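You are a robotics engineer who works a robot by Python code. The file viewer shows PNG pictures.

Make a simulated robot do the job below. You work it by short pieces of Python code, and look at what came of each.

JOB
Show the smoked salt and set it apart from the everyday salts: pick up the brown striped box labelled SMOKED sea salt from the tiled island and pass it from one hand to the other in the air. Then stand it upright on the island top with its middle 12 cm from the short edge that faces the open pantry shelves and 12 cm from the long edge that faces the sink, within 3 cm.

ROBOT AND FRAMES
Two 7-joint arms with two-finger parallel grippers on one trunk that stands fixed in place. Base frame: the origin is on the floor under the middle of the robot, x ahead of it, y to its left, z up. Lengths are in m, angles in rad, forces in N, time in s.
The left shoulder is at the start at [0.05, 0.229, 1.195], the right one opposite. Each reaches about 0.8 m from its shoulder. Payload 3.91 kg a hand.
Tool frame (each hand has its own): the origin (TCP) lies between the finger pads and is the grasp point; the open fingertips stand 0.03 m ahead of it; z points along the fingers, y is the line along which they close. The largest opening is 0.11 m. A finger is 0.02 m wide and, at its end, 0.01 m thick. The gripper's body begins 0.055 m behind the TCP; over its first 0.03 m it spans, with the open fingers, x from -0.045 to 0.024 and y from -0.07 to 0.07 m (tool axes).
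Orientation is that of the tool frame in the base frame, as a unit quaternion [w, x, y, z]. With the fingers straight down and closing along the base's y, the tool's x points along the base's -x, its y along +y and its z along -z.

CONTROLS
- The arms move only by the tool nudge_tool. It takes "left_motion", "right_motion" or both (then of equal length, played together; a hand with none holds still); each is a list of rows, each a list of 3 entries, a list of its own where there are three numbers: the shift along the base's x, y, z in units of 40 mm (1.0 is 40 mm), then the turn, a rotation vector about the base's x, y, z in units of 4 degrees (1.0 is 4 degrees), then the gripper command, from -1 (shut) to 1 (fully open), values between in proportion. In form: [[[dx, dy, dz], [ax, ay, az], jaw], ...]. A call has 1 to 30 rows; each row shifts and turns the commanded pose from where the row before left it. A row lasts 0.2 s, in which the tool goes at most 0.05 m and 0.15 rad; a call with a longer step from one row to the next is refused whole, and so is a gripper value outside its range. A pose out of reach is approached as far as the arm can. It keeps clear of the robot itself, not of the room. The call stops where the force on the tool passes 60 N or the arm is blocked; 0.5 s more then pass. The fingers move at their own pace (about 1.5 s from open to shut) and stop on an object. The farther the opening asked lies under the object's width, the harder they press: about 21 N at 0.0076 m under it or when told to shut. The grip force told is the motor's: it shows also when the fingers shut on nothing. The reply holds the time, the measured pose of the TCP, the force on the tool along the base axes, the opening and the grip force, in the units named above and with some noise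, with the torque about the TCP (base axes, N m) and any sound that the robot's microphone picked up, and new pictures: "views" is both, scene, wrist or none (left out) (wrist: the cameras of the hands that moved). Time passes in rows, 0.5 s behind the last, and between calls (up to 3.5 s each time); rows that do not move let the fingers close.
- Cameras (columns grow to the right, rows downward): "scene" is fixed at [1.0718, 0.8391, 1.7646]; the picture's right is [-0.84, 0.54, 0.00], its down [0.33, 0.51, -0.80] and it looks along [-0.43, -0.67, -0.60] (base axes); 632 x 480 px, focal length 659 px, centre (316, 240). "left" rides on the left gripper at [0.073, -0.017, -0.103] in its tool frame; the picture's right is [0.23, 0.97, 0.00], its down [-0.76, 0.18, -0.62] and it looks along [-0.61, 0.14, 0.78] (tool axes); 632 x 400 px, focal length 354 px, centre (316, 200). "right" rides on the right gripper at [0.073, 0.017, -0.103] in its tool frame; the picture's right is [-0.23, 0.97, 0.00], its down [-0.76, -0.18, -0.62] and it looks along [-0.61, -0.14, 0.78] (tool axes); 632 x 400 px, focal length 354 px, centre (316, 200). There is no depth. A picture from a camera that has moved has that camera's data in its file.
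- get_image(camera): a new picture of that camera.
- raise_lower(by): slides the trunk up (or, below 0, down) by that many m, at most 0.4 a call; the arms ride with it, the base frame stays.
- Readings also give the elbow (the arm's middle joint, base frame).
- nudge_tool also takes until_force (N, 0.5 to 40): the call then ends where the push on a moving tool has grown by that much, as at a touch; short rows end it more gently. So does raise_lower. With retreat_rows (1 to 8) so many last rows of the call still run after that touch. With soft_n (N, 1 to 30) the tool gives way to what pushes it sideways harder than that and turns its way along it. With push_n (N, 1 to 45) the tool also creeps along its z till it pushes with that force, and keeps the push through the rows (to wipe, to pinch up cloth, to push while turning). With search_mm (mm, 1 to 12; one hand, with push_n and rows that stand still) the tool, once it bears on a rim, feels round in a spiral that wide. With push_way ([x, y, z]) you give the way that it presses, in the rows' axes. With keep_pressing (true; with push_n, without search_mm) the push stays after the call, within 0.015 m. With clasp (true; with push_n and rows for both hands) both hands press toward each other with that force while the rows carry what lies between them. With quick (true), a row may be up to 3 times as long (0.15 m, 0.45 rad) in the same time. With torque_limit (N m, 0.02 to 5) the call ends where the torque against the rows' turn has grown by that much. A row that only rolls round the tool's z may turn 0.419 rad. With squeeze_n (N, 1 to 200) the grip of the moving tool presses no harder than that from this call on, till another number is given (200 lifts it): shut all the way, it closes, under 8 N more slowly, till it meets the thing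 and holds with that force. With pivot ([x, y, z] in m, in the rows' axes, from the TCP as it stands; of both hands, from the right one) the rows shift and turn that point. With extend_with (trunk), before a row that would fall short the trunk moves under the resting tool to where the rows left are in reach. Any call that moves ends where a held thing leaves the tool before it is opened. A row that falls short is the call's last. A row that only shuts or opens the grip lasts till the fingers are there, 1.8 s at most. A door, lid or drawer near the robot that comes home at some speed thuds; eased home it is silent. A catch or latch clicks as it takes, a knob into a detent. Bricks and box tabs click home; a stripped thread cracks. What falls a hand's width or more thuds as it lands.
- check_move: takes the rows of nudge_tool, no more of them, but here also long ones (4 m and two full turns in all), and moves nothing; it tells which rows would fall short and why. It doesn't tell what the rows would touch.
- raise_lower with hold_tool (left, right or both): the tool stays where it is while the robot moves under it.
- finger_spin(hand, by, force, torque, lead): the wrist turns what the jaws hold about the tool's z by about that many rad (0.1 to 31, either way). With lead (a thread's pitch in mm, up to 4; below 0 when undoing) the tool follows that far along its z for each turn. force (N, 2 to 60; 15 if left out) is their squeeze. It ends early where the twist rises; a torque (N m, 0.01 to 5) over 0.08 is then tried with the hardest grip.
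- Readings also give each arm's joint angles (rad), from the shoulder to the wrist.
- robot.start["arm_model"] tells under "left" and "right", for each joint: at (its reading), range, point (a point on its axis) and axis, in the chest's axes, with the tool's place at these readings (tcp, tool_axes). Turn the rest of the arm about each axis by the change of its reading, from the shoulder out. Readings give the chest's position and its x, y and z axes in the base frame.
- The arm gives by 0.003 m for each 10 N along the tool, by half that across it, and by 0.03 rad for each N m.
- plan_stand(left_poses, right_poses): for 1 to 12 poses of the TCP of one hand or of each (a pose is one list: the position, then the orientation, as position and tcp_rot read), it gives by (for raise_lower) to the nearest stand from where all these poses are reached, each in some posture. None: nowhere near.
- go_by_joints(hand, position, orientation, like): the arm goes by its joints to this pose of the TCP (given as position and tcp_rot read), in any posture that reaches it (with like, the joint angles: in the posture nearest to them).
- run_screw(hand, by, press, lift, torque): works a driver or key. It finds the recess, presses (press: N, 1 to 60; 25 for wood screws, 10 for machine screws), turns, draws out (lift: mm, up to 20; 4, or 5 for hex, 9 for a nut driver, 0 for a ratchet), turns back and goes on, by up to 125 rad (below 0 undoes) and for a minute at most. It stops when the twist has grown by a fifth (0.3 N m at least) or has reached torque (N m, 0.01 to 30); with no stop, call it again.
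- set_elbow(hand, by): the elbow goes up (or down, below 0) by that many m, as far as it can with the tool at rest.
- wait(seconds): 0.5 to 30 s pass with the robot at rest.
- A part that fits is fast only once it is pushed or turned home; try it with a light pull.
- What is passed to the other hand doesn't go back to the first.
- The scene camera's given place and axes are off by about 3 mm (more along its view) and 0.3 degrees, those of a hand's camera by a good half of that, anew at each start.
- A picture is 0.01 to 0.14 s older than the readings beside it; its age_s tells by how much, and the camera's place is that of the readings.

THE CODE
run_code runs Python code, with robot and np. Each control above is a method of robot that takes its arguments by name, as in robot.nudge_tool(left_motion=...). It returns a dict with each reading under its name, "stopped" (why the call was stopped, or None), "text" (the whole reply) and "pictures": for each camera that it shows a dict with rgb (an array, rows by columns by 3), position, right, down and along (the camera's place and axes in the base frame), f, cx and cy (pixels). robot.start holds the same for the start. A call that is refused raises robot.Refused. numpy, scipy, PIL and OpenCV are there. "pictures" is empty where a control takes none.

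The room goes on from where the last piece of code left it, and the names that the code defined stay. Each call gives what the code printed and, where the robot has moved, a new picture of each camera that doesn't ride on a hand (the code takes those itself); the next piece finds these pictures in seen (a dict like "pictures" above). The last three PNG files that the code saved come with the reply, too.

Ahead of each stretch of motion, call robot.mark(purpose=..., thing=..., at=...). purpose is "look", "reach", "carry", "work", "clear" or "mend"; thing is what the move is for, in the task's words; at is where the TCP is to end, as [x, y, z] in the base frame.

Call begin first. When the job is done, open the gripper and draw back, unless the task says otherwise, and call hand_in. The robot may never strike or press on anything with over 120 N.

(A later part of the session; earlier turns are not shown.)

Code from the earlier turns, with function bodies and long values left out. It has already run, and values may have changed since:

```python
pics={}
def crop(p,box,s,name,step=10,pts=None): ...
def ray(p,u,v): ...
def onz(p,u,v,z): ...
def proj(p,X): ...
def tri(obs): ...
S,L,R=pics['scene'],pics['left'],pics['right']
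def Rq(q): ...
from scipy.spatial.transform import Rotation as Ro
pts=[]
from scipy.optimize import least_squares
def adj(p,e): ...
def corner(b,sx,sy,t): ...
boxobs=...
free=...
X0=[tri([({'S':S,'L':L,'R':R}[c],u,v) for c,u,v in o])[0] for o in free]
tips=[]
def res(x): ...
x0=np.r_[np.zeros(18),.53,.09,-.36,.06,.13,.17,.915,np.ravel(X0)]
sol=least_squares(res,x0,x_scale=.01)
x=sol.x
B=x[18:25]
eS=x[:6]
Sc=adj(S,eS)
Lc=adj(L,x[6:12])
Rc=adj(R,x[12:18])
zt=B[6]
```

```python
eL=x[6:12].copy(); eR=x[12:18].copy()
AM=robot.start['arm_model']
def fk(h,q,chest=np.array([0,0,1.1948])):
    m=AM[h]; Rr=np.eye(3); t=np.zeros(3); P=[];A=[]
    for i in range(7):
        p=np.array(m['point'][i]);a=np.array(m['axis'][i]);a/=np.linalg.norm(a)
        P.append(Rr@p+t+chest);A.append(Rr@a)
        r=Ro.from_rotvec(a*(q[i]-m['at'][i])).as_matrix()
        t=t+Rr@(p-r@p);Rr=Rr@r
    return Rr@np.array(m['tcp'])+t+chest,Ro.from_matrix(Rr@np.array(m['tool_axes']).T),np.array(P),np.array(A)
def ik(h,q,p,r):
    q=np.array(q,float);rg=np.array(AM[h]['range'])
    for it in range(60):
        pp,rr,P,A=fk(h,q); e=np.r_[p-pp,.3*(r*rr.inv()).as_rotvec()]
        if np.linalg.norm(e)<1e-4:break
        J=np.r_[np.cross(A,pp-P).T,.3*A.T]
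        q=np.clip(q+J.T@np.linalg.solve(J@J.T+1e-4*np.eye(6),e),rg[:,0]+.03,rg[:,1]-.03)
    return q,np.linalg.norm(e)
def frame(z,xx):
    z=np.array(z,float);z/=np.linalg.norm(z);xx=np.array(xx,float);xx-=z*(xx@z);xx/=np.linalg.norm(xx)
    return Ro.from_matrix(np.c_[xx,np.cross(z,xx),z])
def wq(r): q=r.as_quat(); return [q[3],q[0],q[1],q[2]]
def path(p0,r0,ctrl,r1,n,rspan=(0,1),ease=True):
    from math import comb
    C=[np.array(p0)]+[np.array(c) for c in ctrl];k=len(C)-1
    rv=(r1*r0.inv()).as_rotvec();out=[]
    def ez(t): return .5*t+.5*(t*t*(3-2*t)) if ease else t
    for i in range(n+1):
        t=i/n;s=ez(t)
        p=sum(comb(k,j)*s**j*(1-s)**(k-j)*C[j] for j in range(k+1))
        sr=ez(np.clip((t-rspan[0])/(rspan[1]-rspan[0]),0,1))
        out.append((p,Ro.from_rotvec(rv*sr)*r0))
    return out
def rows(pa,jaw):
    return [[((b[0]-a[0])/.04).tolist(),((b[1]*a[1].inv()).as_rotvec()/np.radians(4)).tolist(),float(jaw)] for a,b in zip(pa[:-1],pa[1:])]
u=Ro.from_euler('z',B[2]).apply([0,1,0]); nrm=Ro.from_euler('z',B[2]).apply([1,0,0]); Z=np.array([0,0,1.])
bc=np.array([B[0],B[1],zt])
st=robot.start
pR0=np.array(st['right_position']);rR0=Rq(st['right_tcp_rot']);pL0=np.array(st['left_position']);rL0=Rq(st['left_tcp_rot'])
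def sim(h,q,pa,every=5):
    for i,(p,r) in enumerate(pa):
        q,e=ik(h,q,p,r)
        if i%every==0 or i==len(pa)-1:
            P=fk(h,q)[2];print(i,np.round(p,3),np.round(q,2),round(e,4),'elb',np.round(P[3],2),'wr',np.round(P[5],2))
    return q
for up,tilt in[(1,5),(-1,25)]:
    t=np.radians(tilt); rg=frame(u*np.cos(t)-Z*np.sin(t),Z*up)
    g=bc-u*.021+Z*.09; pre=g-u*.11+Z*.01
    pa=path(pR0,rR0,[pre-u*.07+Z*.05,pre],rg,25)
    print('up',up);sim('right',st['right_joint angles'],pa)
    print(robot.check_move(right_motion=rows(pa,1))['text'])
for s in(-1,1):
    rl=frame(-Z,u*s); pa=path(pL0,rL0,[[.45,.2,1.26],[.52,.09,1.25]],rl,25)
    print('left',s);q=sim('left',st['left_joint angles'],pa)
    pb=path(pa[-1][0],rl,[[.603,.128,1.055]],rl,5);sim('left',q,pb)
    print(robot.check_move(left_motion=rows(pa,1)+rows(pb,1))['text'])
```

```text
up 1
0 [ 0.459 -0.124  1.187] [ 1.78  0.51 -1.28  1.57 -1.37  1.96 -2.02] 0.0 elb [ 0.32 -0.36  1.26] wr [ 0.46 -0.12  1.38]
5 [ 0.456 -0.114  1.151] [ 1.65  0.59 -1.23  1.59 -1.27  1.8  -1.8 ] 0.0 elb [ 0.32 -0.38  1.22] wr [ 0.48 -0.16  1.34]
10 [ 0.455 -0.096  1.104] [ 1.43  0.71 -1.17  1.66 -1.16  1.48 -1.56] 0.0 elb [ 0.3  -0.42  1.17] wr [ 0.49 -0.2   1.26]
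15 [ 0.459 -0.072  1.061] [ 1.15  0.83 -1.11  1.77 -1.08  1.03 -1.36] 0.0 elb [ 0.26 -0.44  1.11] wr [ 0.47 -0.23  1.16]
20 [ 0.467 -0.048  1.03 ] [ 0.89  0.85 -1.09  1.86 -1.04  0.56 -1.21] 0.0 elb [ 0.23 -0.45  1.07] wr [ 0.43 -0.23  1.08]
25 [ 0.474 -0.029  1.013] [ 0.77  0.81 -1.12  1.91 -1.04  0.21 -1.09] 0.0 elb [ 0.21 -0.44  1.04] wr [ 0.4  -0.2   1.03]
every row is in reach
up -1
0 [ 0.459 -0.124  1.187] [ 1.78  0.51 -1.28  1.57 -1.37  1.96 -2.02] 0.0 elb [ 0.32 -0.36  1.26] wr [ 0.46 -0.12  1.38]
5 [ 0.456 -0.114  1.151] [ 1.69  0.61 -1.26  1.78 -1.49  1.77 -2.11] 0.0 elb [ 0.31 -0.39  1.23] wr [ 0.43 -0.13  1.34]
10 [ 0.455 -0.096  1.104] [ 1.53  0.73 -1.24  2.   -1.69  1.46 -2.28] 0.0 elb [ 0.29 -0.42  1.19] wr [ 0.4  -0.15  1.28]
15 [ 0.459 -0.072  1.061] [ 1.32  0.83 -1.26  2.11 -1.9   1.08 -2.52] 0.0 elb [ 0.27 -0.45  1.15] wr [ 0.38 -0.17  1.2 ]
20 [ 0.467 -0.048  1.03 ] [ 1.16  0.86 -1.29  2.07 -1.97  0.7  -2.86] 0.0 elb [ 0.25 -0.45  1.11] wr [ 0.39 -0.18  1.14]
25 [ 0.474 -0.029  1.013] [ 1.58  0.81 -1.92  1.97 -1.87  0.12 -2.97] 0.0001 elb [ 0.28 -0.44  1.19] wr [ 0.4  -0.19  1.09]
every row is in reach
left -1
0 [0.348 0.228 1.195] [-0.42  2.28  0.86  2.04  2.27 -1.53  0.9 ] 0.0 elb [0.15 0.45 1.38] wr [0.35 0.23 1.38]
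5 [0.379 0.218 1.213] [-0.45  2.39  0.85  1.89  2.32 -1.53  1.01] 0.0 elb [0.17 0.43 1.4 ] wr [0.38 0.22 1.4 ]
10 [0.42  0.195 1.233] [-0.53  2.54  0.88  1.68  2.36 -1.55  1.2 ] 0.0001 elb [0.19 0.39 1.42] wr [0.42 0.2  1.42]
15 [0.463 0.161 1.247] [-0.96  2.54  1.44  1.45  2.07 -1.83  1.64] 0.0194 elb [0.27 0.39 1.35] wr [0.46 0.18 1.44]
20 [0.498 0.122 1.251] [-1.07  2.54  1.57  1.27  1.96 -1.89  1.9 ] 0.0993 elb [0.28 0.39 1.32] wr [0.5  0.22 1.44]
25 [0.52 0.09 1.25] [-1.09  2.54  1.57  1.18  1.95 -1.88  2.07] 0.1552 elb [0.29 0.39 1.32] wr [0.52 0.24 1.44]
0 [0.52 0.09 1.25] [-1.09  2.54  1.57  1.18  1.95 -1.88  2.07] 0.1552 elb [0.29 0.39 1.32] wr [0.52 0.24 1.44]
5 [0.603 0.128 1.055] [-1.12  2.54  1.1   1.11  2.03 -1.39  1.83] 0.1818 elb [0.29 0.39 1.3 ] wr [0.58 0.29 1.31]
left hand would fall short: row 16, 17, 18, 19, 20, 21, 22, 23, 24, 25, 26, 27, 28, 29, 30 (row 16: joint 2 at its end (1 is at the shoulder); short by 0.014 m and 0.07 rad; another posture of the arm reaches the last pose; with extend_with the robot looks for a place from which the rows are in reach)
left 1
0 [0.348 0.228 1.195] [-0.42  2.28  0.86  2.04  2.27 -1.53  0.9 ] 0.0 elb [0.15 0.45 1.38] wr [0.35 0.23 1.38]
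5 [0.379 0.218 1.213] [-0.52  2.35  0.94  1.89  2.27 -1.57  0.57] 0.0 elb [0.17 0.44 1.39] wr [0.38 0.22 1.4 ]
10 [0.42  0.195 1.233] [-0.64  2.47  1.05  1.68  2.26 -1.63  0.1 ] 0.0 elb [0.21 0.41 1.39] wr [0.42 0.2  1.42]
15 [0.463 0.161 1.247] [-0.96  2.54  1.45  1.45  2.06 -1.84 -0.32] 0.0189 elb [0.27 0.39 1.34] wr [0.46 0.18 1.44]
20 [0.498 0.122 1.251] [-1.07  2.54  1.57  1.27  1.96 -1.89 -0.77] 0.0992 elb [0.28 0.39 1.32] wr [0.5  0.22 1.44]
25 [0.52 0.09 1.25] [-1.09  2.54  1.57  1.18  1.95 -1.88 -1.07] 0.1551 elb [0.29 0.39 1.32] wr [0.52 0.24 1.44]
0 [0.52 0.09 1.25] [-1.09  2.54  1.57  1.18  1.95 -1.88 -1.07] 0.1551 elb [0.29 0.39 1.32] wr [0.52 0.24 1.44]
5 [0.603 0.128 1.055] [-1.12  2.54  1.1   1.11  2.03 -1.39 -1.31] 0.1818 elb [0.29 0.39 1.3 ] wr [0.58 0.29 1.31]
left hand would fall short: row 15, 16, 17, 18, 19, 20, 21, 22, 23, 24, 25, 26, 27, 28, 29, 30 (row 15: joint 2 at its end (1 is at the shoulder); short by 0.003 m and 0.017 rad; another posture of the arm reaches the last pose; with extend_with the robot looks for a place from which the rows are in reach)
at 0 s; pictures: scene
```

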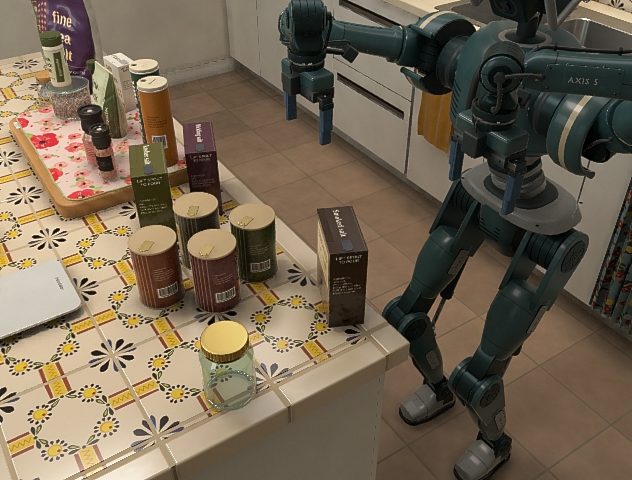

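```python
def hd(a): a=np.radians(a); return np.array([np.cos(a),np.sin(a),0])
def side(a,tilt): t=np.radians(tilt); return frame(hd(a)*np.cos(t)-Z*np.sin(t),Z)
for (hx,hy,hz,a,tilt,a2) in [(.48,.03,1.03,-80,5,-50),(.48,.05,1.03,-80,12,-55),(.46,.03,1.03,-90,10,-55),(.50,.07,1.05,-75,10,-55),(.50,.07,1.0,-75,10,-55)]:
    print('----',hx,hy,hz,a,tilt,a2)
    d=hd(a); rl=side(a,tilt); g=np.array([hx,hy,hz+.125])-d*.021; pre=g-d*.11
    pa=path(pL0,rL0,[pre-d*.05,pre],rl,18); q=sim('left',st['left_joint angles'],pa,6)
    pb=path(pre,rl,[g],rl,3); q=sim('left',q,pb[1:],9)
    g2=np.array([.603,.128,hz+.125])-hd(a2)*.021; r2=side(a2,tilt)
    pc=path(g,rl,[g2],r2,6); q=sim('left',q,pc[1:],9)
    pd=path(g2,r2,[g2-hd(a2)*.12],r2,3); q=sim('left',q,pd[1:],9)
    print(robot.check_move(left_motion=rows(pa,1)+rows(pb,1)+rows(pc,1)+rows(pd,1))['text'])
```

```text
---- 0.48 0.03 1.03 -80 5 -50
0 [0.348 0.228 1.195] [-0.42  2.28  0.86  2.04  2.27 -1.53  0.9 ] 0.0 elb [0.15 0.45 1.38] wr [0.35 0.23 1.38]
6 [0.4   0.214 1.175] [-0.66  2.27  0.82  1.74  2.58 -1.44  1.01] 0.0 elb [0.19 0.46 1.35] wr [0.44 0.29 1.34]
12 [0.444 0.186 1.158] [-1.12  2.07  1.15  1.66  2.83 -1.2   1.37] 0.0148 elb [0.2  0.49 1.26] wr [0.47 0.35 1.25]
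18 [0.457 0.159 1.155] [-1.12  1.92  1.25  1.89  2.83 -0.71  1.48] 0.1691 elb [0.16 0.51 1.24] wr [0.42 0.35 1.26]
0 [0.463 0.127 1.155] [-1.12  1.98  1.32  1.93  2.83 -0.6   1.5 ] 0.1954 elb [0.18 0.51 1.25] wr [0.41 0.32 1.28]
2 [0.476 0.051 1.155] [-1.12  2.14  1.47  2.01  2.83 -0.36  1.57] 0.2522 elb [0.22 0.48 1.27] wr [0.39 0.24 1.32]
0 [0.49  0.062 1.155] [-1.12  2.11  1.48  2.02  2.83 -0.31  1.58] 0.2584 elb [0.21 0.48 1.27] wr [0.38 0.25 1.32]
5 [0.59  0.144 1.155] [-1.12  2.01  1.51  1.99  2.83 -0.01  1.8 ] 0.2861 elb [0.18 0.5  1.26] wr [0.38 0.29 1.34]
0 [0.567 0.171 1.155] [ 0.61  0.15  0.16  1.82  1.15 -1.31  2.53] 0.0 elb [0.24 0.28 0.95] wr [0.44 0.32 1.17]
2 [0.512 0.236 1.155] [ 0.5   0.26  0.33  1.96  1.32 -1.43  2.55] 0.0 elb [0.21 0.31 0.94] wr [0.39 0.38 1.17]
left hand would fall short: row 13, 14, 15, 16, 17, 20 (row 13: joint 1, 5 at its end (1 is at the shoulder); short by 0.006 m and 0.105 rad; another posture of the arm reaches the last pose; with extend_with the robot looks for a place from which the rows are in reach)
---- 0.48 0.05 1.03 -80 12 -55
0 [0.348 0.228 1.195] [-0.42  2.28  0.86  2.04  2.27 -1.53  0.9 ] 0.0 elb [0.15 0.45 1.38] wr [0.35 0.23 1.38]
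6 [0.4   0.224 1.175] [-0.64  2.26  0.8   1.75  2.55 -1.45  1.02] 0.0 elb [0.19 0.46 1.35] wr [0.44 0.3  1.35]
12 [0.444 0.204 1.158] [-1.01  2.07  1.02  1.65  2.83 -1.23  1.39] 0.0001 elb [0.2  0.49 1.27] wr [0.47 0.36 1.26]
18 [0.457 0.179 1.155] [-1.12  1.91  1.18  1.85  2.83 -0.78  1.63] 0.09 elb [0.16 0.52 1.24] wr [0.42 0.36 1.24]
0 [0.463 0.147 1.155] [-1.12  1.98  1.22  1.88  2.83 -0.69  1.65] 0.1065 elb [0.18 0.51 1.25] wr [0.42 0.33 1.26]
2 [0.476 0.071 1.155] [-1.12  2.16  1.31  1.91  2.83 -0.48  1.73] 0.1422 elb [0.22 0.48 1.27] wr [0.42 0.25 1.29]
0 [0.49  0.08  1.155] [-1.12  2.15  1.3   1.89  2.83 -0.45  1.74] 0.142 elb [0.22 0.48 1.27] wr [0.43 0.26 1.29]
5 [0.591 0.145 1.155] [-1.12  2.16  1.26  1.73  2.83 -0.25  1.87] 0.1394 elb [0.22 0.48 1.27] wr [0.46 0.3  1.29]
0 [0.571 0.174 1.155] [-1.12  2.06  1.23  1.77  2.83 -0.3   1.84] 0.1196 elb [0.2  0.49 1.26] wr [0.45 0.33 1.27]
2 [0.522 0.244 1.155] [-1.12  1.83  1.14  1.84  2.83 -0.46  1.78] 0.0536 elb [0.14 0.52 1.23] wr [0.41 0.4  1.22]
left hand would fall short: row 15, 16, 19, 21 (row 15: joint 1, 5 at its end (1 is at the shoulder); short by 0.006 m and 0.122 rad; another posture of the arm reaches the last pose; with extend_with the robot looks for a place from which the rows are in reach)
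---- 0.46 0.03 1.03 -90 10 -55
0 [0.348 0.228 1.195] [-0.42  2.28  0.86  2.04  2.27 -1.53  0.9 ] 0.0 elb [0.15 0.45 1.38] wr [0.35 0.23 1.38]
6 [0.405 0.215 1.175] [-0.68  2.32  0.82  1.7   2.57 -1.48  0.98] 0.0 elb [0.2  0.45 1.36] wr [0.45 0.28 1.35]
12 [0.45  0.188 1.158] [-1.12  2.17  1.14  1.54  2.83 -1.35  1.35] 0.007 elb [0.22 0.47 1.27] wr [0.5  0.34 1.26]
18 [0.46  0.161 1.155] [-1.12  2.02  1.23  1.73  2.83 -0.96  1.55] 0.1321 elb [0.19 0.5  1.25] wr [0.45 0.35 1.27]
0 [0.46  0.128 1.155] [-1.12  2.07  1.27  1.78  2.83 -0.86  1.57] 0.145 elb [0.2  0.49 1.26] wr [0.45 0.32 1.28]
2 [0.46  0.051 1.155] [-1.12  2.22  1.36  1.86  2.83 -0.63  1.63] 0.1757 elb [0.23 0.46 1.28] wr [0.43 0.24 1.31]
0 [0.476 0.062 1.155] [-1.12  2.19  1.35  1.85  2.83 -0.59  1.64] 0.1761 elb [0.23 0.47 1.28] wr [0.43 0.25 1.3 ]
5 [0.591 0.145 1.155] [-1.12  2.13  1.32  1.76  2.83 -0.22  1.82] 0.1764 elb [0.21 0.48 1.27] wr [0.45 0.3  1.3 ]
0 [0.571 0.174 1.155] [-1.12  2.03  1.29  1.81  2.83 -0.27  1.78] 0.1572 elb [0.19 0.5  1.26] wr [0.44 0.33 1.29]
2 [0.522 0.244 1.155] [-1.12  1.82  1.17  1.85  2.83 -0.44  1.71] 0.0865 elb [0.14 0.52 1.23] wr [0.41 0.4  1.23]
left hand would fall short: row 13, 14, 15, 16, 17, 20 (row 13: joint 1, 5 at its end (1 is at the shoulder); short by 0.004 m and 0.052 rad; another posture of the arm reaches the last pose; with extend_with the robot looks for a place from which the rows are in reach)
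---- 0.5 0.07 1.05 -75 10 -55
0 [0.348 0.228 1.195] [-0.42  2.28  0.86  2.04  2.27 -1.53  0.9 ] 0.0 elb [0.15 0.45 1.38] wr [0.35 0.23 1.38]
6 [0.402 0.232 1.185] [-0.62  2.24  0.8   1.73  2.56 -1.48  1.02] 0.0 elb [0.18 0.46 1.35] wr [0.44 0.31 1.35]
12 [0.45  0.219 1.177] [-1.01  2.03  1.06  1.63  2.83 -1.23  1.43] 0.0001 elb [0.18 0.5  1.27] wr [0.46 0.38 1.27]
18 [0.466 0.197 1.175] [-1.12  1.86  1.21  1.86  2.83 -0.75  1.68] 0.0832 elb [0.15 0.52 1.23] wr [0.41 0.38 1.25]
0 [0.475 0.165 1.175] [-1.12  1.93  1.25  1.88  2.83 -0.65  1.7 ] 0.1006 elb [0.17 0.51 1.24] wr [0.42 0.35 1.26]
2 [0.495 0.09  1.175] [-1.12  2.12  1.34  1.9   2.83 -0.45  1.76] 0.1393 elb [0.21 0.48 1.27] wr [0.42 0.27 1.3 ]
0 [0.506 0.097 1.175] [-1.12  2.12  1.34  1.88  2.83 -0.43  1.78] 0.1392 elb [0.21 0.48 1.27] wr [0.43 0.28 1.3 ]
5 [0.591 0.145 1.175] [-1.12  2.15  1.3   1.73  2.83 -0.25  1.88] 0.1366 elb [0.22 0.48 1.27] wr [0.46 0.3  1.3 ]
0 [0.571 0.174 1.175] [-1.12  2.05  1.27  1.77  2.83 -0.3   1.85] 0.1172 elb [0.2  0.49 1.26] wr [0.45 0.33 1.28]
2 [0.522 0.244 1.175] [-1.12  1.82  1.18  1.84  2.83 -0.46  1.81] 0.0536 elb [0.14 0.52 1.23] wr [0.41 0.4  1.24]
left hand would fall short: row 15, 16, 19, 21 (row 15: joint 1, 5 at its end (1 is at the shoulder); short by 0.005 m and 0.105 rad; another posture of the arm reaches the last pose; with extend_with the robot looks for a place from which the rows are in reach)
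---- 0.5 0.07 1.0 -75 10 -55
0 [0.348 0.228 1.195] [-0.42  2.28  0.86  2.04  2.27 -1.53  0.9 ] 0.0 elb [0.15 0.45 1.38] wr [0.35 0.23 1.38]
6 [0.402 0.232 1.16 ] [-0.66  2.22  0.78  1.76  2.53 -1.42  1.01] 0.0 elb [0.18 0.47 1.34] wr [0.44 0.31 1.33]
12 [0.45  0.219 1.131] [-1.07  2.02  1.01  1.66  2.83 -1.17  1.33] 0.0001 elb [0.19 0.5  1.26] wr [0.46 0.38 1.23]
18 [0.466 0.197 1.125] [-1.12  1.87  1.13  1.86  2.83 -0.72  1.49] 0.1262 elb [0.15 0.52 1.23] wr [0.42 0.38 1.22]
0 [0.475 0.165 1.125] [-1.12  1.93  1.19  1.89  2.83 -0.61  1.51] 0.1514 elb [0.17 0.51 1.24] wr [0.42 0.35 1.24]
2 [0.495 0.09  1.125] [-1.12  2.09  1.33  1.95  2.83 -0.39  1.59] 0.2083 elb [0.21 0.49 1.26] wr [0.41 0.27 1.29]
0 [0.506 0.097 1.125] [-1.12  2.09  1.33  1.93  2.83 -0.36  1.6 ] 0.2125 elb [0.2  0.49 1.26] wr [0.41 0.27 1.29]
5 [0.591 0.145 1.125] [-1.12  2.08  1.37  1.84  2.83 -0.17  1.72] 0.2449 elb [0.2  0.49 1.26] wr [0.43 0.3  1.31]
0 [0.571 0.174 1.125] [-1.12  1.99  1.34  1.87  2.83 -0.22  1.66] 0.2254 elb [0.18 0.5  1.25] wr [0.42 0.33 1.29]
2 [0.522 0.244 1.125] [-1.12  1.81  1.17  1.86  2.83 -0.41  1.56] 0.1392 elb [0.14 0.53 1.23] wr [0.41 0.4  1.23]
left hand would fall short: row 14, 15, 16, 17, 20, 26 (row 14: joint 1, 5 at its end (1 is at the shoulder); short by 0.006 m and 0.105 rad; another posture of the arm reaches the last pose; with extend_with the robot looks for a place from which the rows are in reach)
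at 0 s; pictures: scene
```

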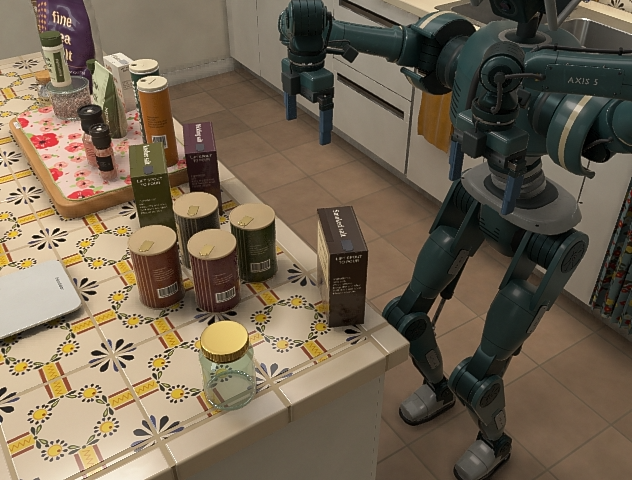

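```python
rng=np.random.default_rng(0)
def sols(h,p,r,n=150):
    rg=np.array(AM[h]['range']);out=[]
    for i in range(n):
        q,e=ik(h,rg[:,0]+(rg[:,1]-rg[:,0])*rng.uniform(.1,.9,7),p,r)
        if e<5e-4: out.append(q)
    return out
def jpath(h,q0,q1):
    F=[fk(h,q0+(q1-q0)*t) for t in np.linspace(0,1,16)]
    P=np.array([f[0] for f in F])
    return P,np.linalg.norm(np.diff(P,axis=0),axis=1).sum(),sum((b[1]*a[1].inv()).magnitude() for a,b in zip(F[:-1],F[1:]))
qL0=np.array(st['left_joint angles']); rg=np.array(AM['left']['range'])
for name,p,r in [('side',np.array([.5,.05,1.13])-hd(-80)*.135,side(-80,5)),('top-',np.array([.5,.07,1.22]),frame(-Z,-u)),('top+',np.array([.5,.07,1.22]),frame(-Z,u))]:
    ss=sols('left',p,r,250); o=[]
    for q in ss:
        P,l,a=jpath('left',qL0,q); o.append((l,a,q,P))
    o.sort(key=lambda z:z[0]+.1*z[1]); print(name,p,'straight',np.linalg.norm(p-pL0),(r*rL0.inv()).magnitude())
    for l,a,q,P in o[:14 if name=='side' else 4]:
        print(round(l,3),round(a,2),np.round(q,2),'margin',round(min((q-rg[:,0]).min(),(rg[:,1]-q).min()),2),'elb',np.round(fk('left',q)[2][3],2),'mid',np.round(P[8],2))
```

```text
side [0.4766 0.1829 1.13  ] straight 0.15059911272639198 2.1553106567071305
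0.293 2.4 [ 1.06  1.16 -1.08  1.75  2.79 -0.87  1.71] margin 0.07 elb [0.18 0.51 1.14] mid [0.39 0.32 1.17]
0.294 2.4 [ 1.11  1.17 -1.15  1.75  2.83 -0.86  1.68] margin 0.03 elb [0.18 0.51 1.14] mid [0.39 0.32 1.17]
0.294 2.4 [ 1.11  1.17 -1.15  1.75  2.83 -0.86  1.68] margin 0.03 elb [0.18 0.51 1.14] mid [0.39 0.32 1.17]
0.294 2.4 [ 1.11  1.17 -1.15  1.75  2.83 -0.86  1.68] margin 0.03 elb [0.18 0.51 1.14] mid [0.39 0.32 1.17]
0.294 2.4 [ 1.11  1.17 -1.15  1.75  2.83 -0.86  1.68] margin 0.03 elb [0.18 0.51 1.14] mid [0.39 0.32 1.17]
0.293 2.4 [ 0.97  1.14 -0.97  1.75  2.73 -0.88  1.76] margin 0.14 elb [0.18 0.5  1.12] mid [0.4  0.32 1.17]
0.294 2.4 [ 0.94  1.13 -0.92  1.75  2.7  -0.89  1.78] margin 0.16 elb [0.18 0.5  1.12] mid [0.4  0.32 1.17]
0.297 2.41 [ 0.81  1.08 -0.74  1.75  2.58 -0.93  1.88] margin 0.28 elb [0.18 0.5  1.1 ] mid [0.4  0.32 1.17]
0.298 2.41 [ 0.79  1.06 -0.7   1.75  2.55 -0.94  1.9 ] margin 0.31 elb [0.18 0.49 1.09] mid [0.4  0.32 1.17]
0.312 2.44 [ 0.64  0.94 -0.44  1.75  2.35 -1.04  2.04] margin 0.51 elb [0.18 0.47 1.05] mid [0.4  0.33 1.16]
0.312 2.44 [ 0.63  0.93 -0.44  1.75  2.35 -1.04  2.04] margin 0.52 elb [0.18 0.47 1.05] mid [0.4  0.33 1.16]
0.323 2.45 [ 0.59  0.86 -0.34  1.75  2.25 -1.1   2.1 ] margin 0.61 elb [0.18 0.46 1.03] mid [0.4  0.33 1.16]
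0.328 2.46 [ 0.57  0.82 -0.29  1.75  2.21 -1.13  2.13] margin 0.65 elb [0.18 0.45 1.02] mid [0.4  0.34 1.16]
0.334 2.47 [ 0.55  0.79 -0.24  1.75  2.16 -1.17  2.15] margin 0.7 elb [0.18 0.45 1.02] mid [0.4  0.34 1.16]
top- [0.5  0.07 1.22] straight 0.22062749148734842 1.1540452998046489
0.585 2.74 [ 2.2   0.26 -1.88  1.22  2.18 -1.67  2.04] margin 0.34 elb [0.3  0.29 1.37] mid [0.44 0.31 1.14]
0.584 2.75 [ 2.2   0.26 -1.89  1.22  2.18 -1.67  2.04] margin 0.34 elb [0.3  0.29 1.37] mid [0.44 0.31 1.14]
0.589 2.7 [ 2.16  0.27 -1.82  1.22  2.13 -1.7   2.06] margin 0.3 elb [0.3  0.29 1.36] mid [0.44 0.32 1.14]
0.58 2.81 [ 2.25  0.24 -1.98  1.22  2.26 -1.62  2.01] margin 0.38 elb [0.29 0.29 1.38] mid [0.44 0.3  1.14]
top+ [0.5  0.07 1.22] straight 0.22062749148734842 1.9875495409892727
0.582 2.99 [ 2.22  0.25 -1.92  1.22  2.21 -1.65 -1.11] margin 0.36 elb [0.3  0.29 1.37] mid [0.44 0.31 1.14]
0.58 3.01 [ 2.25  0.24 -1.97  1.22  2.25 -1.63 -1.13] margin 0.38 elb [0.29 0.29 1.38] mid [0.44 0.3  1.14]
0.579 3.03 [ 2.26  0.24 -1.99  1.22  2.27 -1.62 -1.14] margin 0.39 elb [0.29 0.28 1.38] mid [0.44 0.3  1.14]
0.579 3.03 [ 2.26  0.24 -2.    1.22  2.27 -1.62 -1.14] margin 0.39 elb [0.29 0.28 1.38] mid [0.44 0.3  1.14]
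at 0 s; pictures: none, as the robot has not moved
```

```python
def grid(xr,yr,zr,n=5): return np.array(np.meshgrid(np.linspace(*xr,n),np.linspace(*yr,n),np.linspace(*zr,n))).reshape(3,-1).T
HP=np.r_[grid((-.01,.01),(.055,.07),(-.055,.03)),grid((-.01,.01),(-.07,-.055),(-.055,.03)),grid((-.045,.024),(-.07,.07),(-.085,-.055),7),grid((-.055,.05),(-.07,.07),(-.25,-.085),7),grid((.05,.095),(-.04,.04),(-.13,-.085))]
def dbox(P,c,yaw,w,l,h):
    q=np.abs(Ro.from_euler('z',-yaw).apply(P-np.array(c)-Z*h/2))-[w/2,l/2,h/2]
    return (np.linalg.norm(np.maximum(q,0),axis=1)+np.minimum(q.max(1),0)).min()
def dcyl(P,c,r,top):
    q=np.c_[np.linalg.norm(P[:,:2]-c,axis=1)-r,P[:,2]-top]
    return (np.linalg.norm(np.maximum(q,0),axis=1)+np.minimum(q.max(1),0)).min()
def clear(pa,box=None):
    P=np.concatenate([p+r.apply(HP) for p,r in pa])
    o=dict(island=dbox(P,[.983,-.752,0],0,1,2,zt),green=dcyl(P,[.617,-.073],.045,1.05),maroon=dcyl(P,[.7175,-.037],.045,1.05),jar=dcyl(P,[.8,.168],.045,1.05),pickling=dbox(P,[.59,-.36,zt],-.41,.066,.135,.165))
    if box is not None:o['box']=dbox(P,*box,*B[3:6])
    return {k:round(float(v),3) for k,v in o.items()}
aR=90+np.degrees(B[2]); rg_=side(aR,0)
gR=bc-u*(B[4]/2-.048)+Z*.087; preR=gR-u*.11
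pa=path(pR0,rR0,[preR-u*.07+Z*.05,preR-u*.04,preR],rg_,22)
pb=path(preR,rg_,[gR],rg_,6)
c1=clear(pa,(bc,B[2]));print(c1,clear(pb,(bc,B[2])))
rw=rows(pa,1);print(max(np.linalg.norm(r[1])*np.radians(4) for r in rw))
t=robot.check_move(right_motion=rw+rows(pb,1))['text'];print(t)
if min(c1.values())>.015 and 'every row' in t:
    robot.mark(purpose='reach',thing='brown striped box labelled SMOKED sea salt',at=gR.tolist())
    r=robot.nudge_tool(right_motion=rw,views='wrist');print(r['text'])
    def adjh(p,h,rd):
        e,r0=(eL,rL0) if h=='left' else (eR,rR0); T=Rq(rd[h+'_tcp_rot'])*r0.inv()
        return adj(p,np.r_[T.apply(e[:3]),T.apply(e[3:])])
    p=adjh(r['pictures']['right'],'right',r)
    crop(p,(0,0,632,400),2,'a.png',step=20,pts=[proj(p,corner(B,sx,sy,t)) for sx in(-1,1) for sy in(-1,) for t in np.linspace(0,1,9)])
```

```text
{'island': 0.032, 'green': 0.033, 'maroon': 0.121, 'jar': 0.271, 'pickling': 0.038, 'box': 0.035} {'island': 0.032, 'green': 0.033, 'maroon': 0.111, 'jar': 0.18, 'pickling': 0.136, 'box': 0.007}
0.13327684589740693
every row is in reach
time: 4.8
left_position: [0.3484, 0.2283, 1.1948]
left_tcp_rot: [0.0, 0.0, 1.0, 0.001]
left_ft_force: [0.1, 0.6, -0.4]
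left_torque: [0.0, 0.0, 0.01]
left_gripper_width: 0.1101
left_finger_force: 0.1
left_joint angles: [-0.426, 2.279, 0.857, 2.042, 2.271, -1.525, 0.902]
left_elbow: [0.1502, 0.4566, 1.3829]
right_position: [0.4762, -0.0265, 0.9998]
right_tcp_rot: [-0.383, 0.592, 0.387, 0.594]
right_ft_force: [0.0, 0.6, 0.9]
right_torque: [0.01, -0.02, -0.01]
right_gripper_width: 0.1099
right_finger_force: 0.0
right_joint angles: [0.641, 0.747, -1.025, 1.845, -0.695, 0.246, -1.532]
right_elbow: [0.1991, -0.4274, 1.0093]
right joints allow a turn about the tool's z of: [6.109, -1.92]
trunk travel left (down, up): [-0.415, 0.088]
chest position: [0.0003, 0.0002, 1.195]
chest axes: [[1.0, 0.0, 0.0001], [0.0, 1.0, 0.0], [-0.0001, 0.0, 1.0]]
at 5 s; pictures: scene, a.png
```

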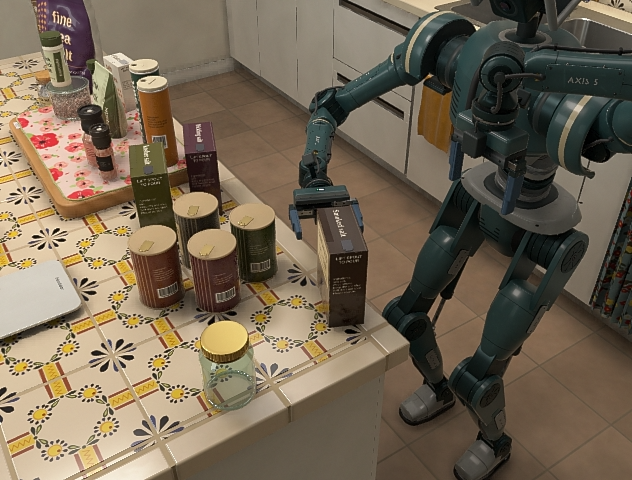

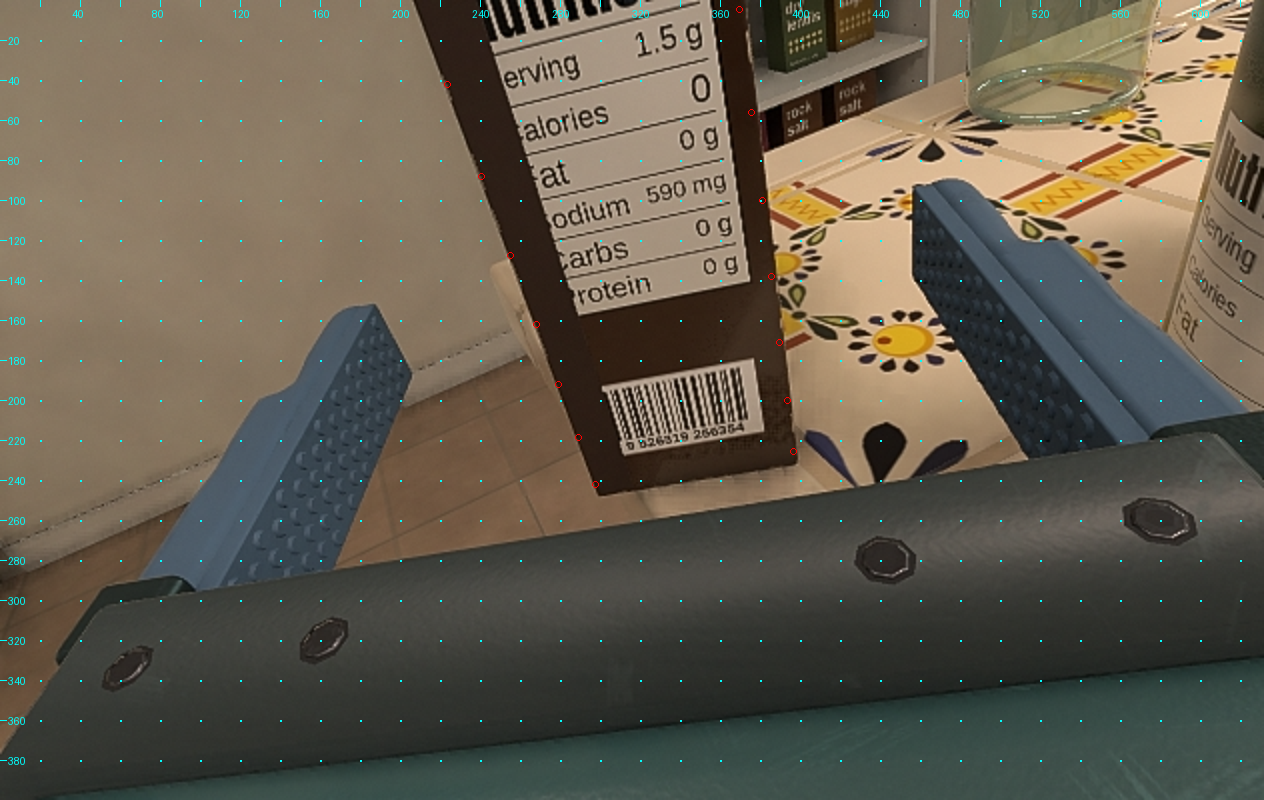

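```python
r1=r; R1=r['pictures']['right']; print({k:v for k,v in R1.items() if k!='rgb'})
ri=robot.get_image(camera='right'); R1=ri['pictures']['right']; print({k:v for k,v in R1.items() if k!='rgb'})
T1=Rq(r1['right_tcp_rot'])*rR0.inv()
def res2(x):
    C=adj(R1,np.r_[T1.apply(x[12:15]),T1.apply(x[15:18])+x[-3:]]); b=x[18:25]; o=list(res(x[:-3]))+list(x[-3:]/.002)
    for sx,u_,v_ in[(-1,299,247.5),(1,398.7,232)]: o+=list((proj(C,corner(b,sx,-1,0))-[u_,v_])/.8)
    for sx,u_,v_ in[(-1,206.5,0),(1,371.5,0)]:
        a=proj(C,corner(b,sx,-1,0));c=proj(C,corner(b,sx,-1,.7));o.append((a[0]+(c[0]-a[0])*(v_-a[1])/(c[1]-a[1])-u_)/1)
    return np.array(o)
s2=least_squares(res2,np.r_[x,0,0,0],x_scale=.01); print(s2.x[:18].reshape(3,6),s2.x[-3:]); print(B,s2.x[18:25],s2.x[25:28]); print(np.round(s2.fun,1))
crop(R1,(200,120,480,270),4,'a.png')
```

```text
{'position': array([ 0.4494, -0.1276,  1.0728]), 'right': array([ 0.8902, -0.3969, -0.2233]), 'down': array([-0.413 , -0.4972, -0.7631]), 'along': array([ 0.1918,  0.7715, -0.6066]), 'f': 353.7, 'cx': 316.0, 'cy': 200.0, 'age_s': 0.038}
{'position': array([ 0.4494, -0.1276,  1.0728]), 'right': array([ 0.8902, -0.3969, -0.2233]), 'down': array([-0.413 , -0.4972, -0.7631]), 'along': array([ 0.1918,  0.7715, -0.6066]), 'f': 353.7, 'cx': 316.0, 'cy': 200.0, 'age_s': 0.038}
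[[-0.001   0.0003 -0.0012  0.0047 -0.0006 -0.0024]
 [-0.0018  0.001  -0.001   0.0013  0.0018  0.0012]
 [-0.0001 -0.0012 -0.0014 -0.0017  0.0024 -0.0025]] [ 0.0001 -0.0003  0.    ]
[ 0.5274  0.0909 -0.4168  0.0645  0.1324  0.1698  0.913 ] [ 0.5266  0.0899 -0.4173  0.0647  0.1327  0.1702  0.9114] [0.4825 0.2457 0.9097]
[-0.3  0.1 -0.4  0.9 -0.1 -0.5 -0.9  0.5 -0.5  0.4  0.5  0.4 -0.  -0.6
 -0.7 -0.5  0.7 -0.7  0.1  0.1  0.   0.1  0.   0.4  0.2 -0.5 -0.5  0.6
 -0.3 -0.  -0.8 -0.4  0.8  0.6  0.   0.3 -0.  -0.3 -0.3 -0.6  0.2 -0.6
  0.3 -0.5 -0.   0.3 -0.9 -0.5 -0.5  0.5 -0.1 -0.2  0.6 -0.1  0.1  1.1
 -0.6 -0.5 -0.3 -0.5 -0.2  0.1 -0.3  0.2  0.1  0.2 -0.   0.1  0.1  0.2
 -0.   0.1  0.1  0.1 -0.   0.   0.3  0.2  0.2  0.2  0.4  0.2 -0.1 -0.1
  0.  -0.1  0.   0.2  0.4 -0.1 -0.5  0.4 -0.4]
at 5 s; pictures: a.png
```

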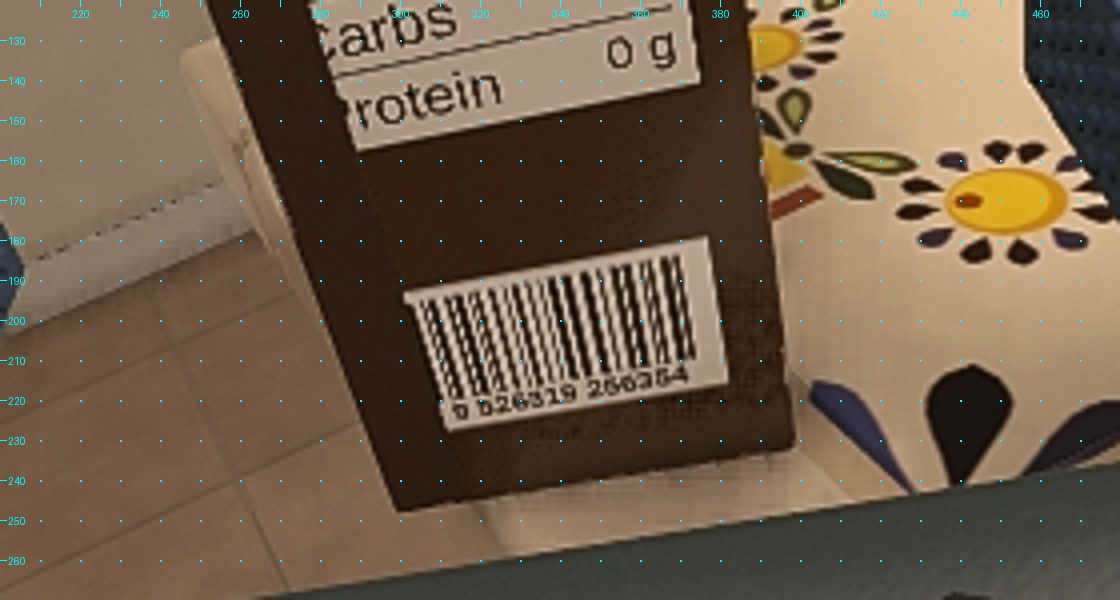

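```python
B=s2.x[18:25].copy(); eS=s2.x[:6].copy(); eL=s2.x[6:12].copy(); eR=s2.x[12:18].copy(); zt=B[6]; bc=np.array([B[0],B[1],zt]); Sc=adj(S,eS)
gR=bc-u*(B[4]/2-.048); gR[2]=preR[2]
pb=path(preR,rg_,[gR],rg_,7)
zero=lambda j,n=1:[[[0,0,0],[0,0,0],j] for _ in range(n)]
robot.mark(purpose='reach',thing='brown striped box labelled SMOKED sea salt',at=gR.tolist())
r=robot.nudge_tool(right_motion=rows(pb,1)+zero(-1),views='wrist');print(r['text'])
R2=r['pictures']['right'];r2=r
crop(R2,(0,0,632,400),2,'a.png',step=20)
```

```text
time: 7.9
left_position: [0.3484, 0.2283, 1.1947]
left_tcp_rot: [0.0, 0.0, 1.0, 0.001]
left_ft_force: [-0.1, -0.3, 0.1]
left_torque: [0.04, 0.0, 0.0]
left_gripper_width: 0.1101
left_finger_force: 0.1
left_joint angles: [-0.426, 2.279, 0.857, 2.042, 2.271, -1.525, 0.902]
left_elbow: [0.1502, 0.4566, 1.3829]
right_position: [0.5193, 0.0732, 0.9984]
right_tcp_rot: [-0.384, 0.592, 0.387, 0.593]
right_ft_force: [-0.1, 0.9, 0.5]
right_torque: [-0.14, 0.19, -0.05]
right_gripper_width: 0.066
right_finger_force: 21.4
right_joint angles: [0.838, 0.447, -1.194, 1.588, -0.756, 0.145, -1.466]
right_elbow: [0.2706, -0.3431, 1.011]
right joints allow a turn about the tool's z of: [6.283, -1.92]
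trunk travel left (down, up): [-0.415, 0.088]
chest position: [0.0003, 0.0002, 1.195]
chest axes: [[1.0, 0.0, 0.0], [0.0, 1.0, 0.0], [0.0, 0.0, 1.0]]
at 8 s; pictures: scene, a.png
```

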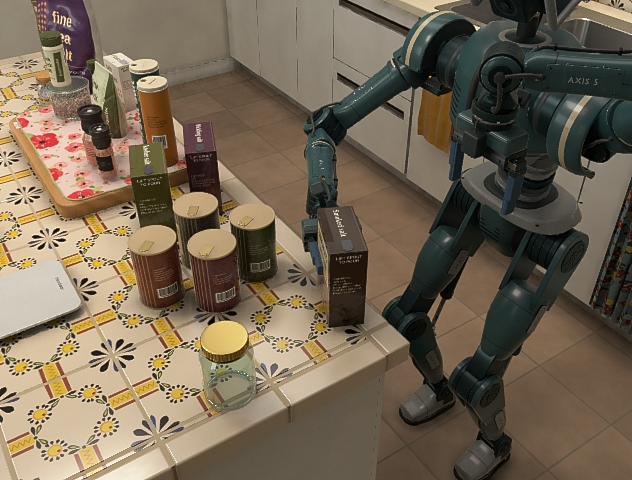

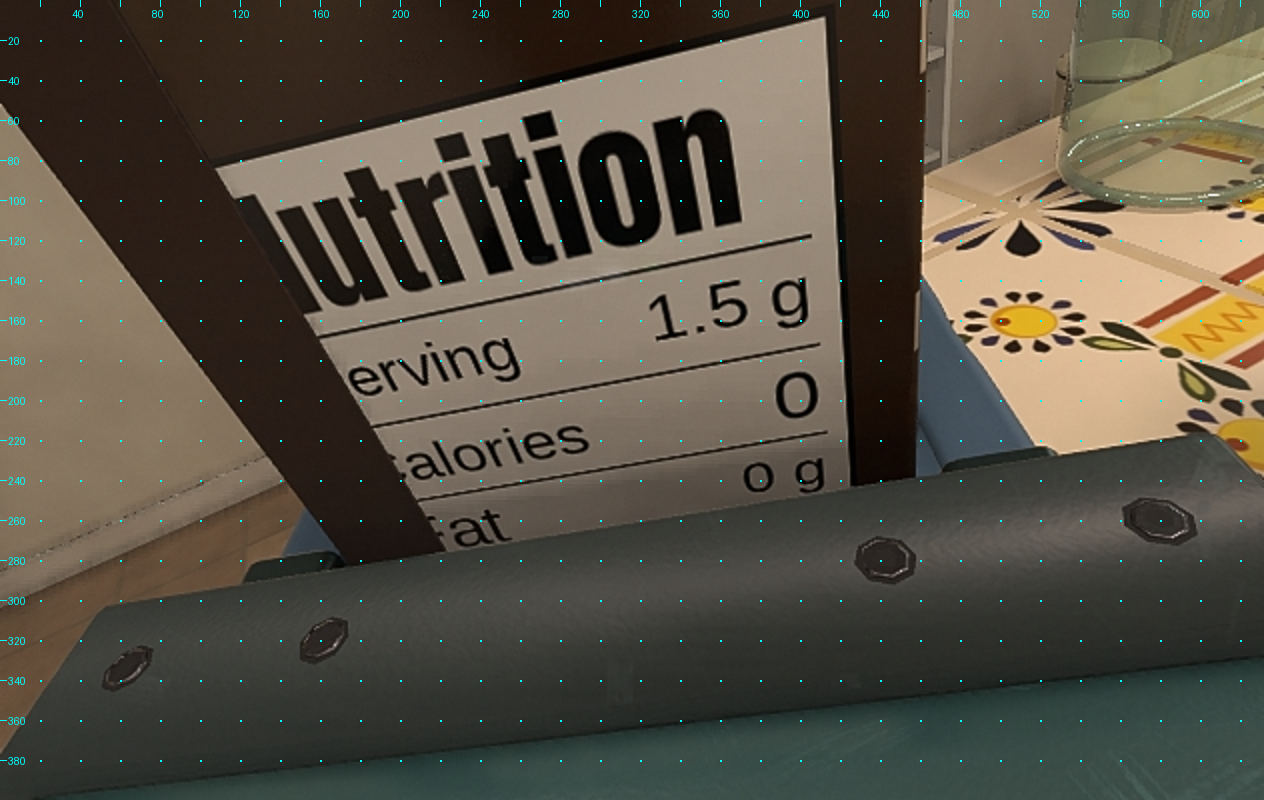

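```python
aH=95; HC=np.array([.50,.04,zt+.11]); rH=side(aH,0); hR=HC-hd(aH)*(B[4]/2-.048)+Z*(gR[2]-zt)
robot.mark(purpose='carry',thing='brown striped box labelled SMOKED sea salt',at=hR.tolist())
p1=gR+Z*.03
r=robot.nudge_tool(right_motion=rows(path(gR,rg_,[p1],rg_,3),-1),views='wrist');print(r['text'])
R3=r['pictures']['right'];r3=r
crop(R3,(0,0,632,400),2,'a.png',step=20)
```

```text
time: 9.6
left_position: [0.349, 0.2289, 1.1934]
left_tcp_rot: [0.0, 0.0, 1.0, 0.001]
left_ft_force: [-0.7, -0.7, 0.4]
left_torque: [0.01, 0.01, 0.02]
left_gripper_width: 0.1101
left_finger_force: 0.2
left_joint angles: [-0.424, 2.281, 0.857, 2.04, 2.271, -1.527, 0.902]
left_elbow: [0.1502, 0.4566, 1.3829]
right_position: [0.5204, 0.0734, 1.0321]
right_tcp_rot: [-0.383, 0.594, 0.387, 0.592]
right_ft_force: [0.2, 0.6, -13.4]
right_torque: [-0.21, 0.11, 0.05]
right_gripper_width: 0.066
right_finger_force: 21.1
right_joint angles: [0.972, 0.492, -1.297, 1.655, -0.726, 0.066, -1.37]
right_elbow: [0.2881, -0.3567, 1.0378]
right joints allow a turn about the tool's z of: [6.283, -2.094]
trunk travel left (down, up): [-0.415, 0.088]
chest position: [0.0012, 0.0004, 1.1951]
chest axes: [[1.0, 0.0, -0.0011], [0.0, 1.0, -0.0002], [0.0011, 0.0002, 1.0]]
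at 10 s; pictures: scene, a.png
```

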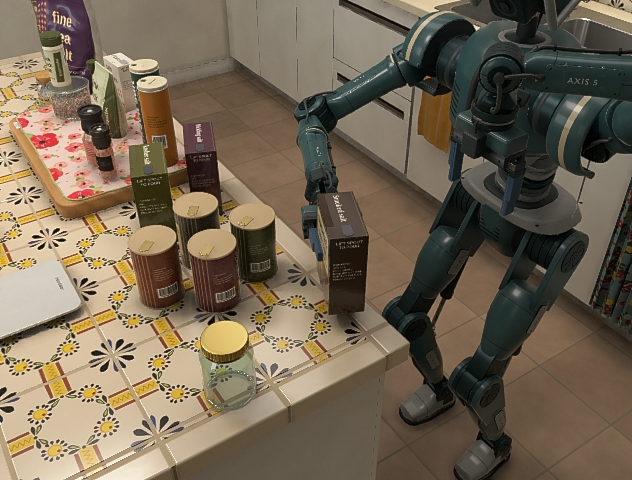

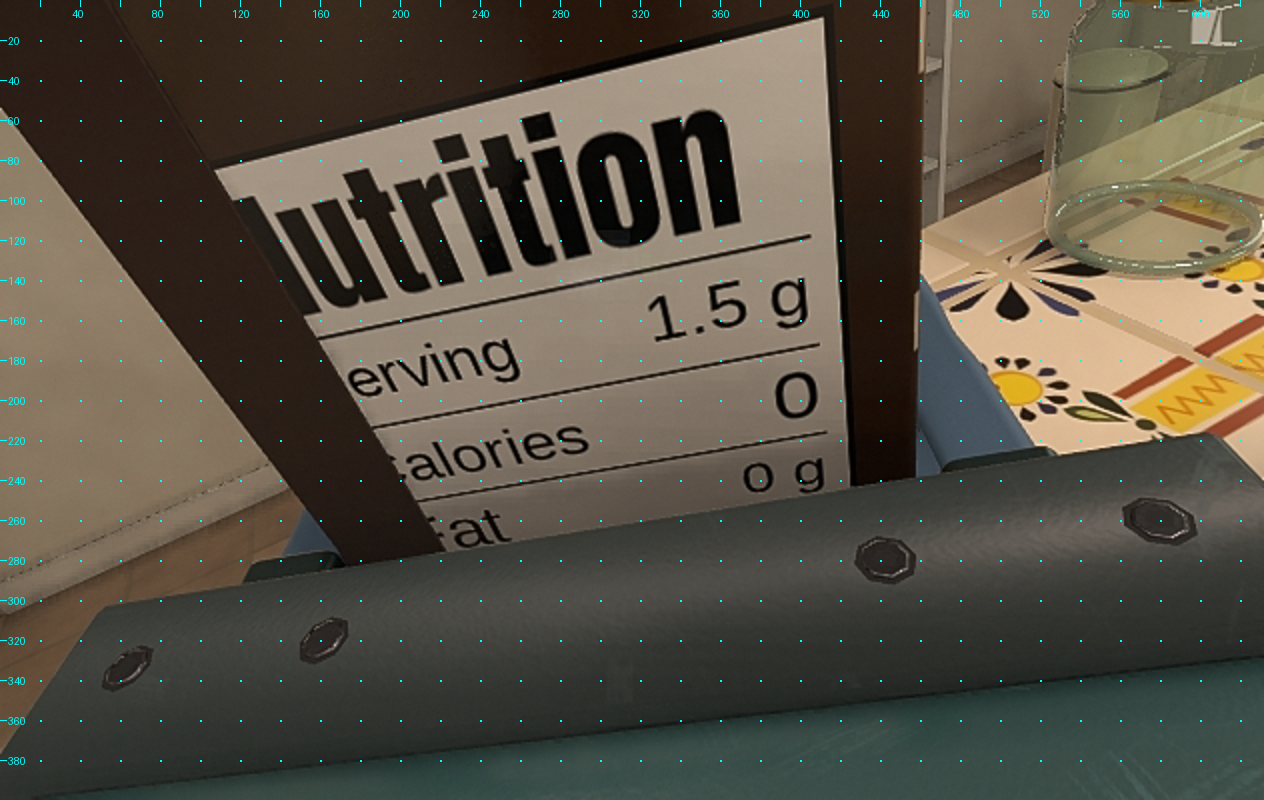

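```python
aH=90; HC=np.array([.495,.05,zt+.13]); rH=side(aH,0); hR=HC-hd(aH)*(B[4]/2-.048)+Z*(gR[2]-zt)
pc=path(p1,rg_,[p1+Z*.06,hR],rH,10)
pw=path(hR,rH,[hR-hd(aH)*.11],rH,4)
print(clear(pc),clear(pw))
t=robot.check_move(right_motion=rows(pc,-1)+rows(pw,-1))['text'];print(t)
if 'every row' in t:
    robot.mark(purpose='carry',thing='brown striped box labelled SMOKED sea salt',at=hR.tolist())
    r=robot.nudge_tool(right_motion=rows(pc,-1),views='wrist');print(r['text'])
    R4=r['pictures']['right'];r4=r
    crop(R4,(0,0,632,400),2,'a.png',step=20)
rLg=side(aH-180,0); gL=HC+hd(aH)*(B[4]/2-.048)+Z*.127; preL=gL+hd(aH)*.12
qL,e=ik('left',[0.64,0.9,-0.4,1.6,2.3,-1.2,2.04],preL,rLg); print(preL,qL,e)
F=[fk('left',qL0+(qL-qL0)*t)[:2] for t in np.linspace(0,1,25)]
print(np.array([f[0] for f in F[::3]]),clear(F,(HC,np.radians(aH-90))))
```

```text
{'island': 0.064, 'green': 0.009, 'maroon': 0.105, 'jar': 0.18, 'pickling': 0.07} {'island': 0.164, 'green': 0.026, 'maroon': 0.111, 'jar': 0.224, 'pickling': 0.003}
every row is in reach
time: 12.0
left_position: [0.3489, 0.2288, 1.1933]
left_tcp_rot: [0.0, 0.0, 1.0, 0.001]
left_ft_force: [1.0, 0.6, 0.1]
left_torque: [0.04, 0.02, 0.01]
left_gripper_width: 0.1101
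left_finger_force: 0.0
left_joint angles: [-0.424, 2.279, 0.857, 2.042, 2.271, -1.525, 0.902]
left_elbow: [0.1502, 0.4566, 1.3829]
right_position: [0.4949, 0.0304, 1.1317]
right_tcp_rot: [-0.498, 0.499, 0.501, 0.502]
right_ft_force: [0.2, -0.1, -13.5]
right_torque: [-0.24, -0.02, -0.02]
right_gripper_width: 0.066
right_finger_force: 20.9
right_joint angles: [1.148, 0.585, -1.175, 1.602, -0.552, 0.663, -1.325]
right_elbow: [0.297, -0.3831, 1.0913]
right joints allow a turn about the tool's z of: [5.411, -2.094]
trunk travel left (down, up): [-0.415, 0.088]
chest position: [0.0011, 0.0002, 1.195]
chest axes: [[1.0, 0.0, -0.0011], [0.0, 1.0, 0.0], [0.0011, 0.0, 1.0]]
[0.495  0.1884 1.1684] [ 0.7953  0.7666 -0.4057  1.5179  2.3896 -1.3211  2.039 ] 6.253115939122188e-05
[[0.349  0.2282 1.1935]
 [0.3625 0.2767 1.2105]
 [0.3716 0.319  1.2148]
 [0.3818 0.3489 1.2068]
 [0.3974 0.3611 1.1906]
 [0.4201 0.3516 1.1724]
 [0.448  0.3187 1.1595]
 [0.4756 0.2632 1.1573]
 [0.495  0.1883 1.1683]] {'island': 0.204, 'green': 0.221, 'maroon': 0.23, 'jar': 0.215, 'pickling': 0.451, 'box': 0.048}
at 12 s; pictures: scene, a.png
```

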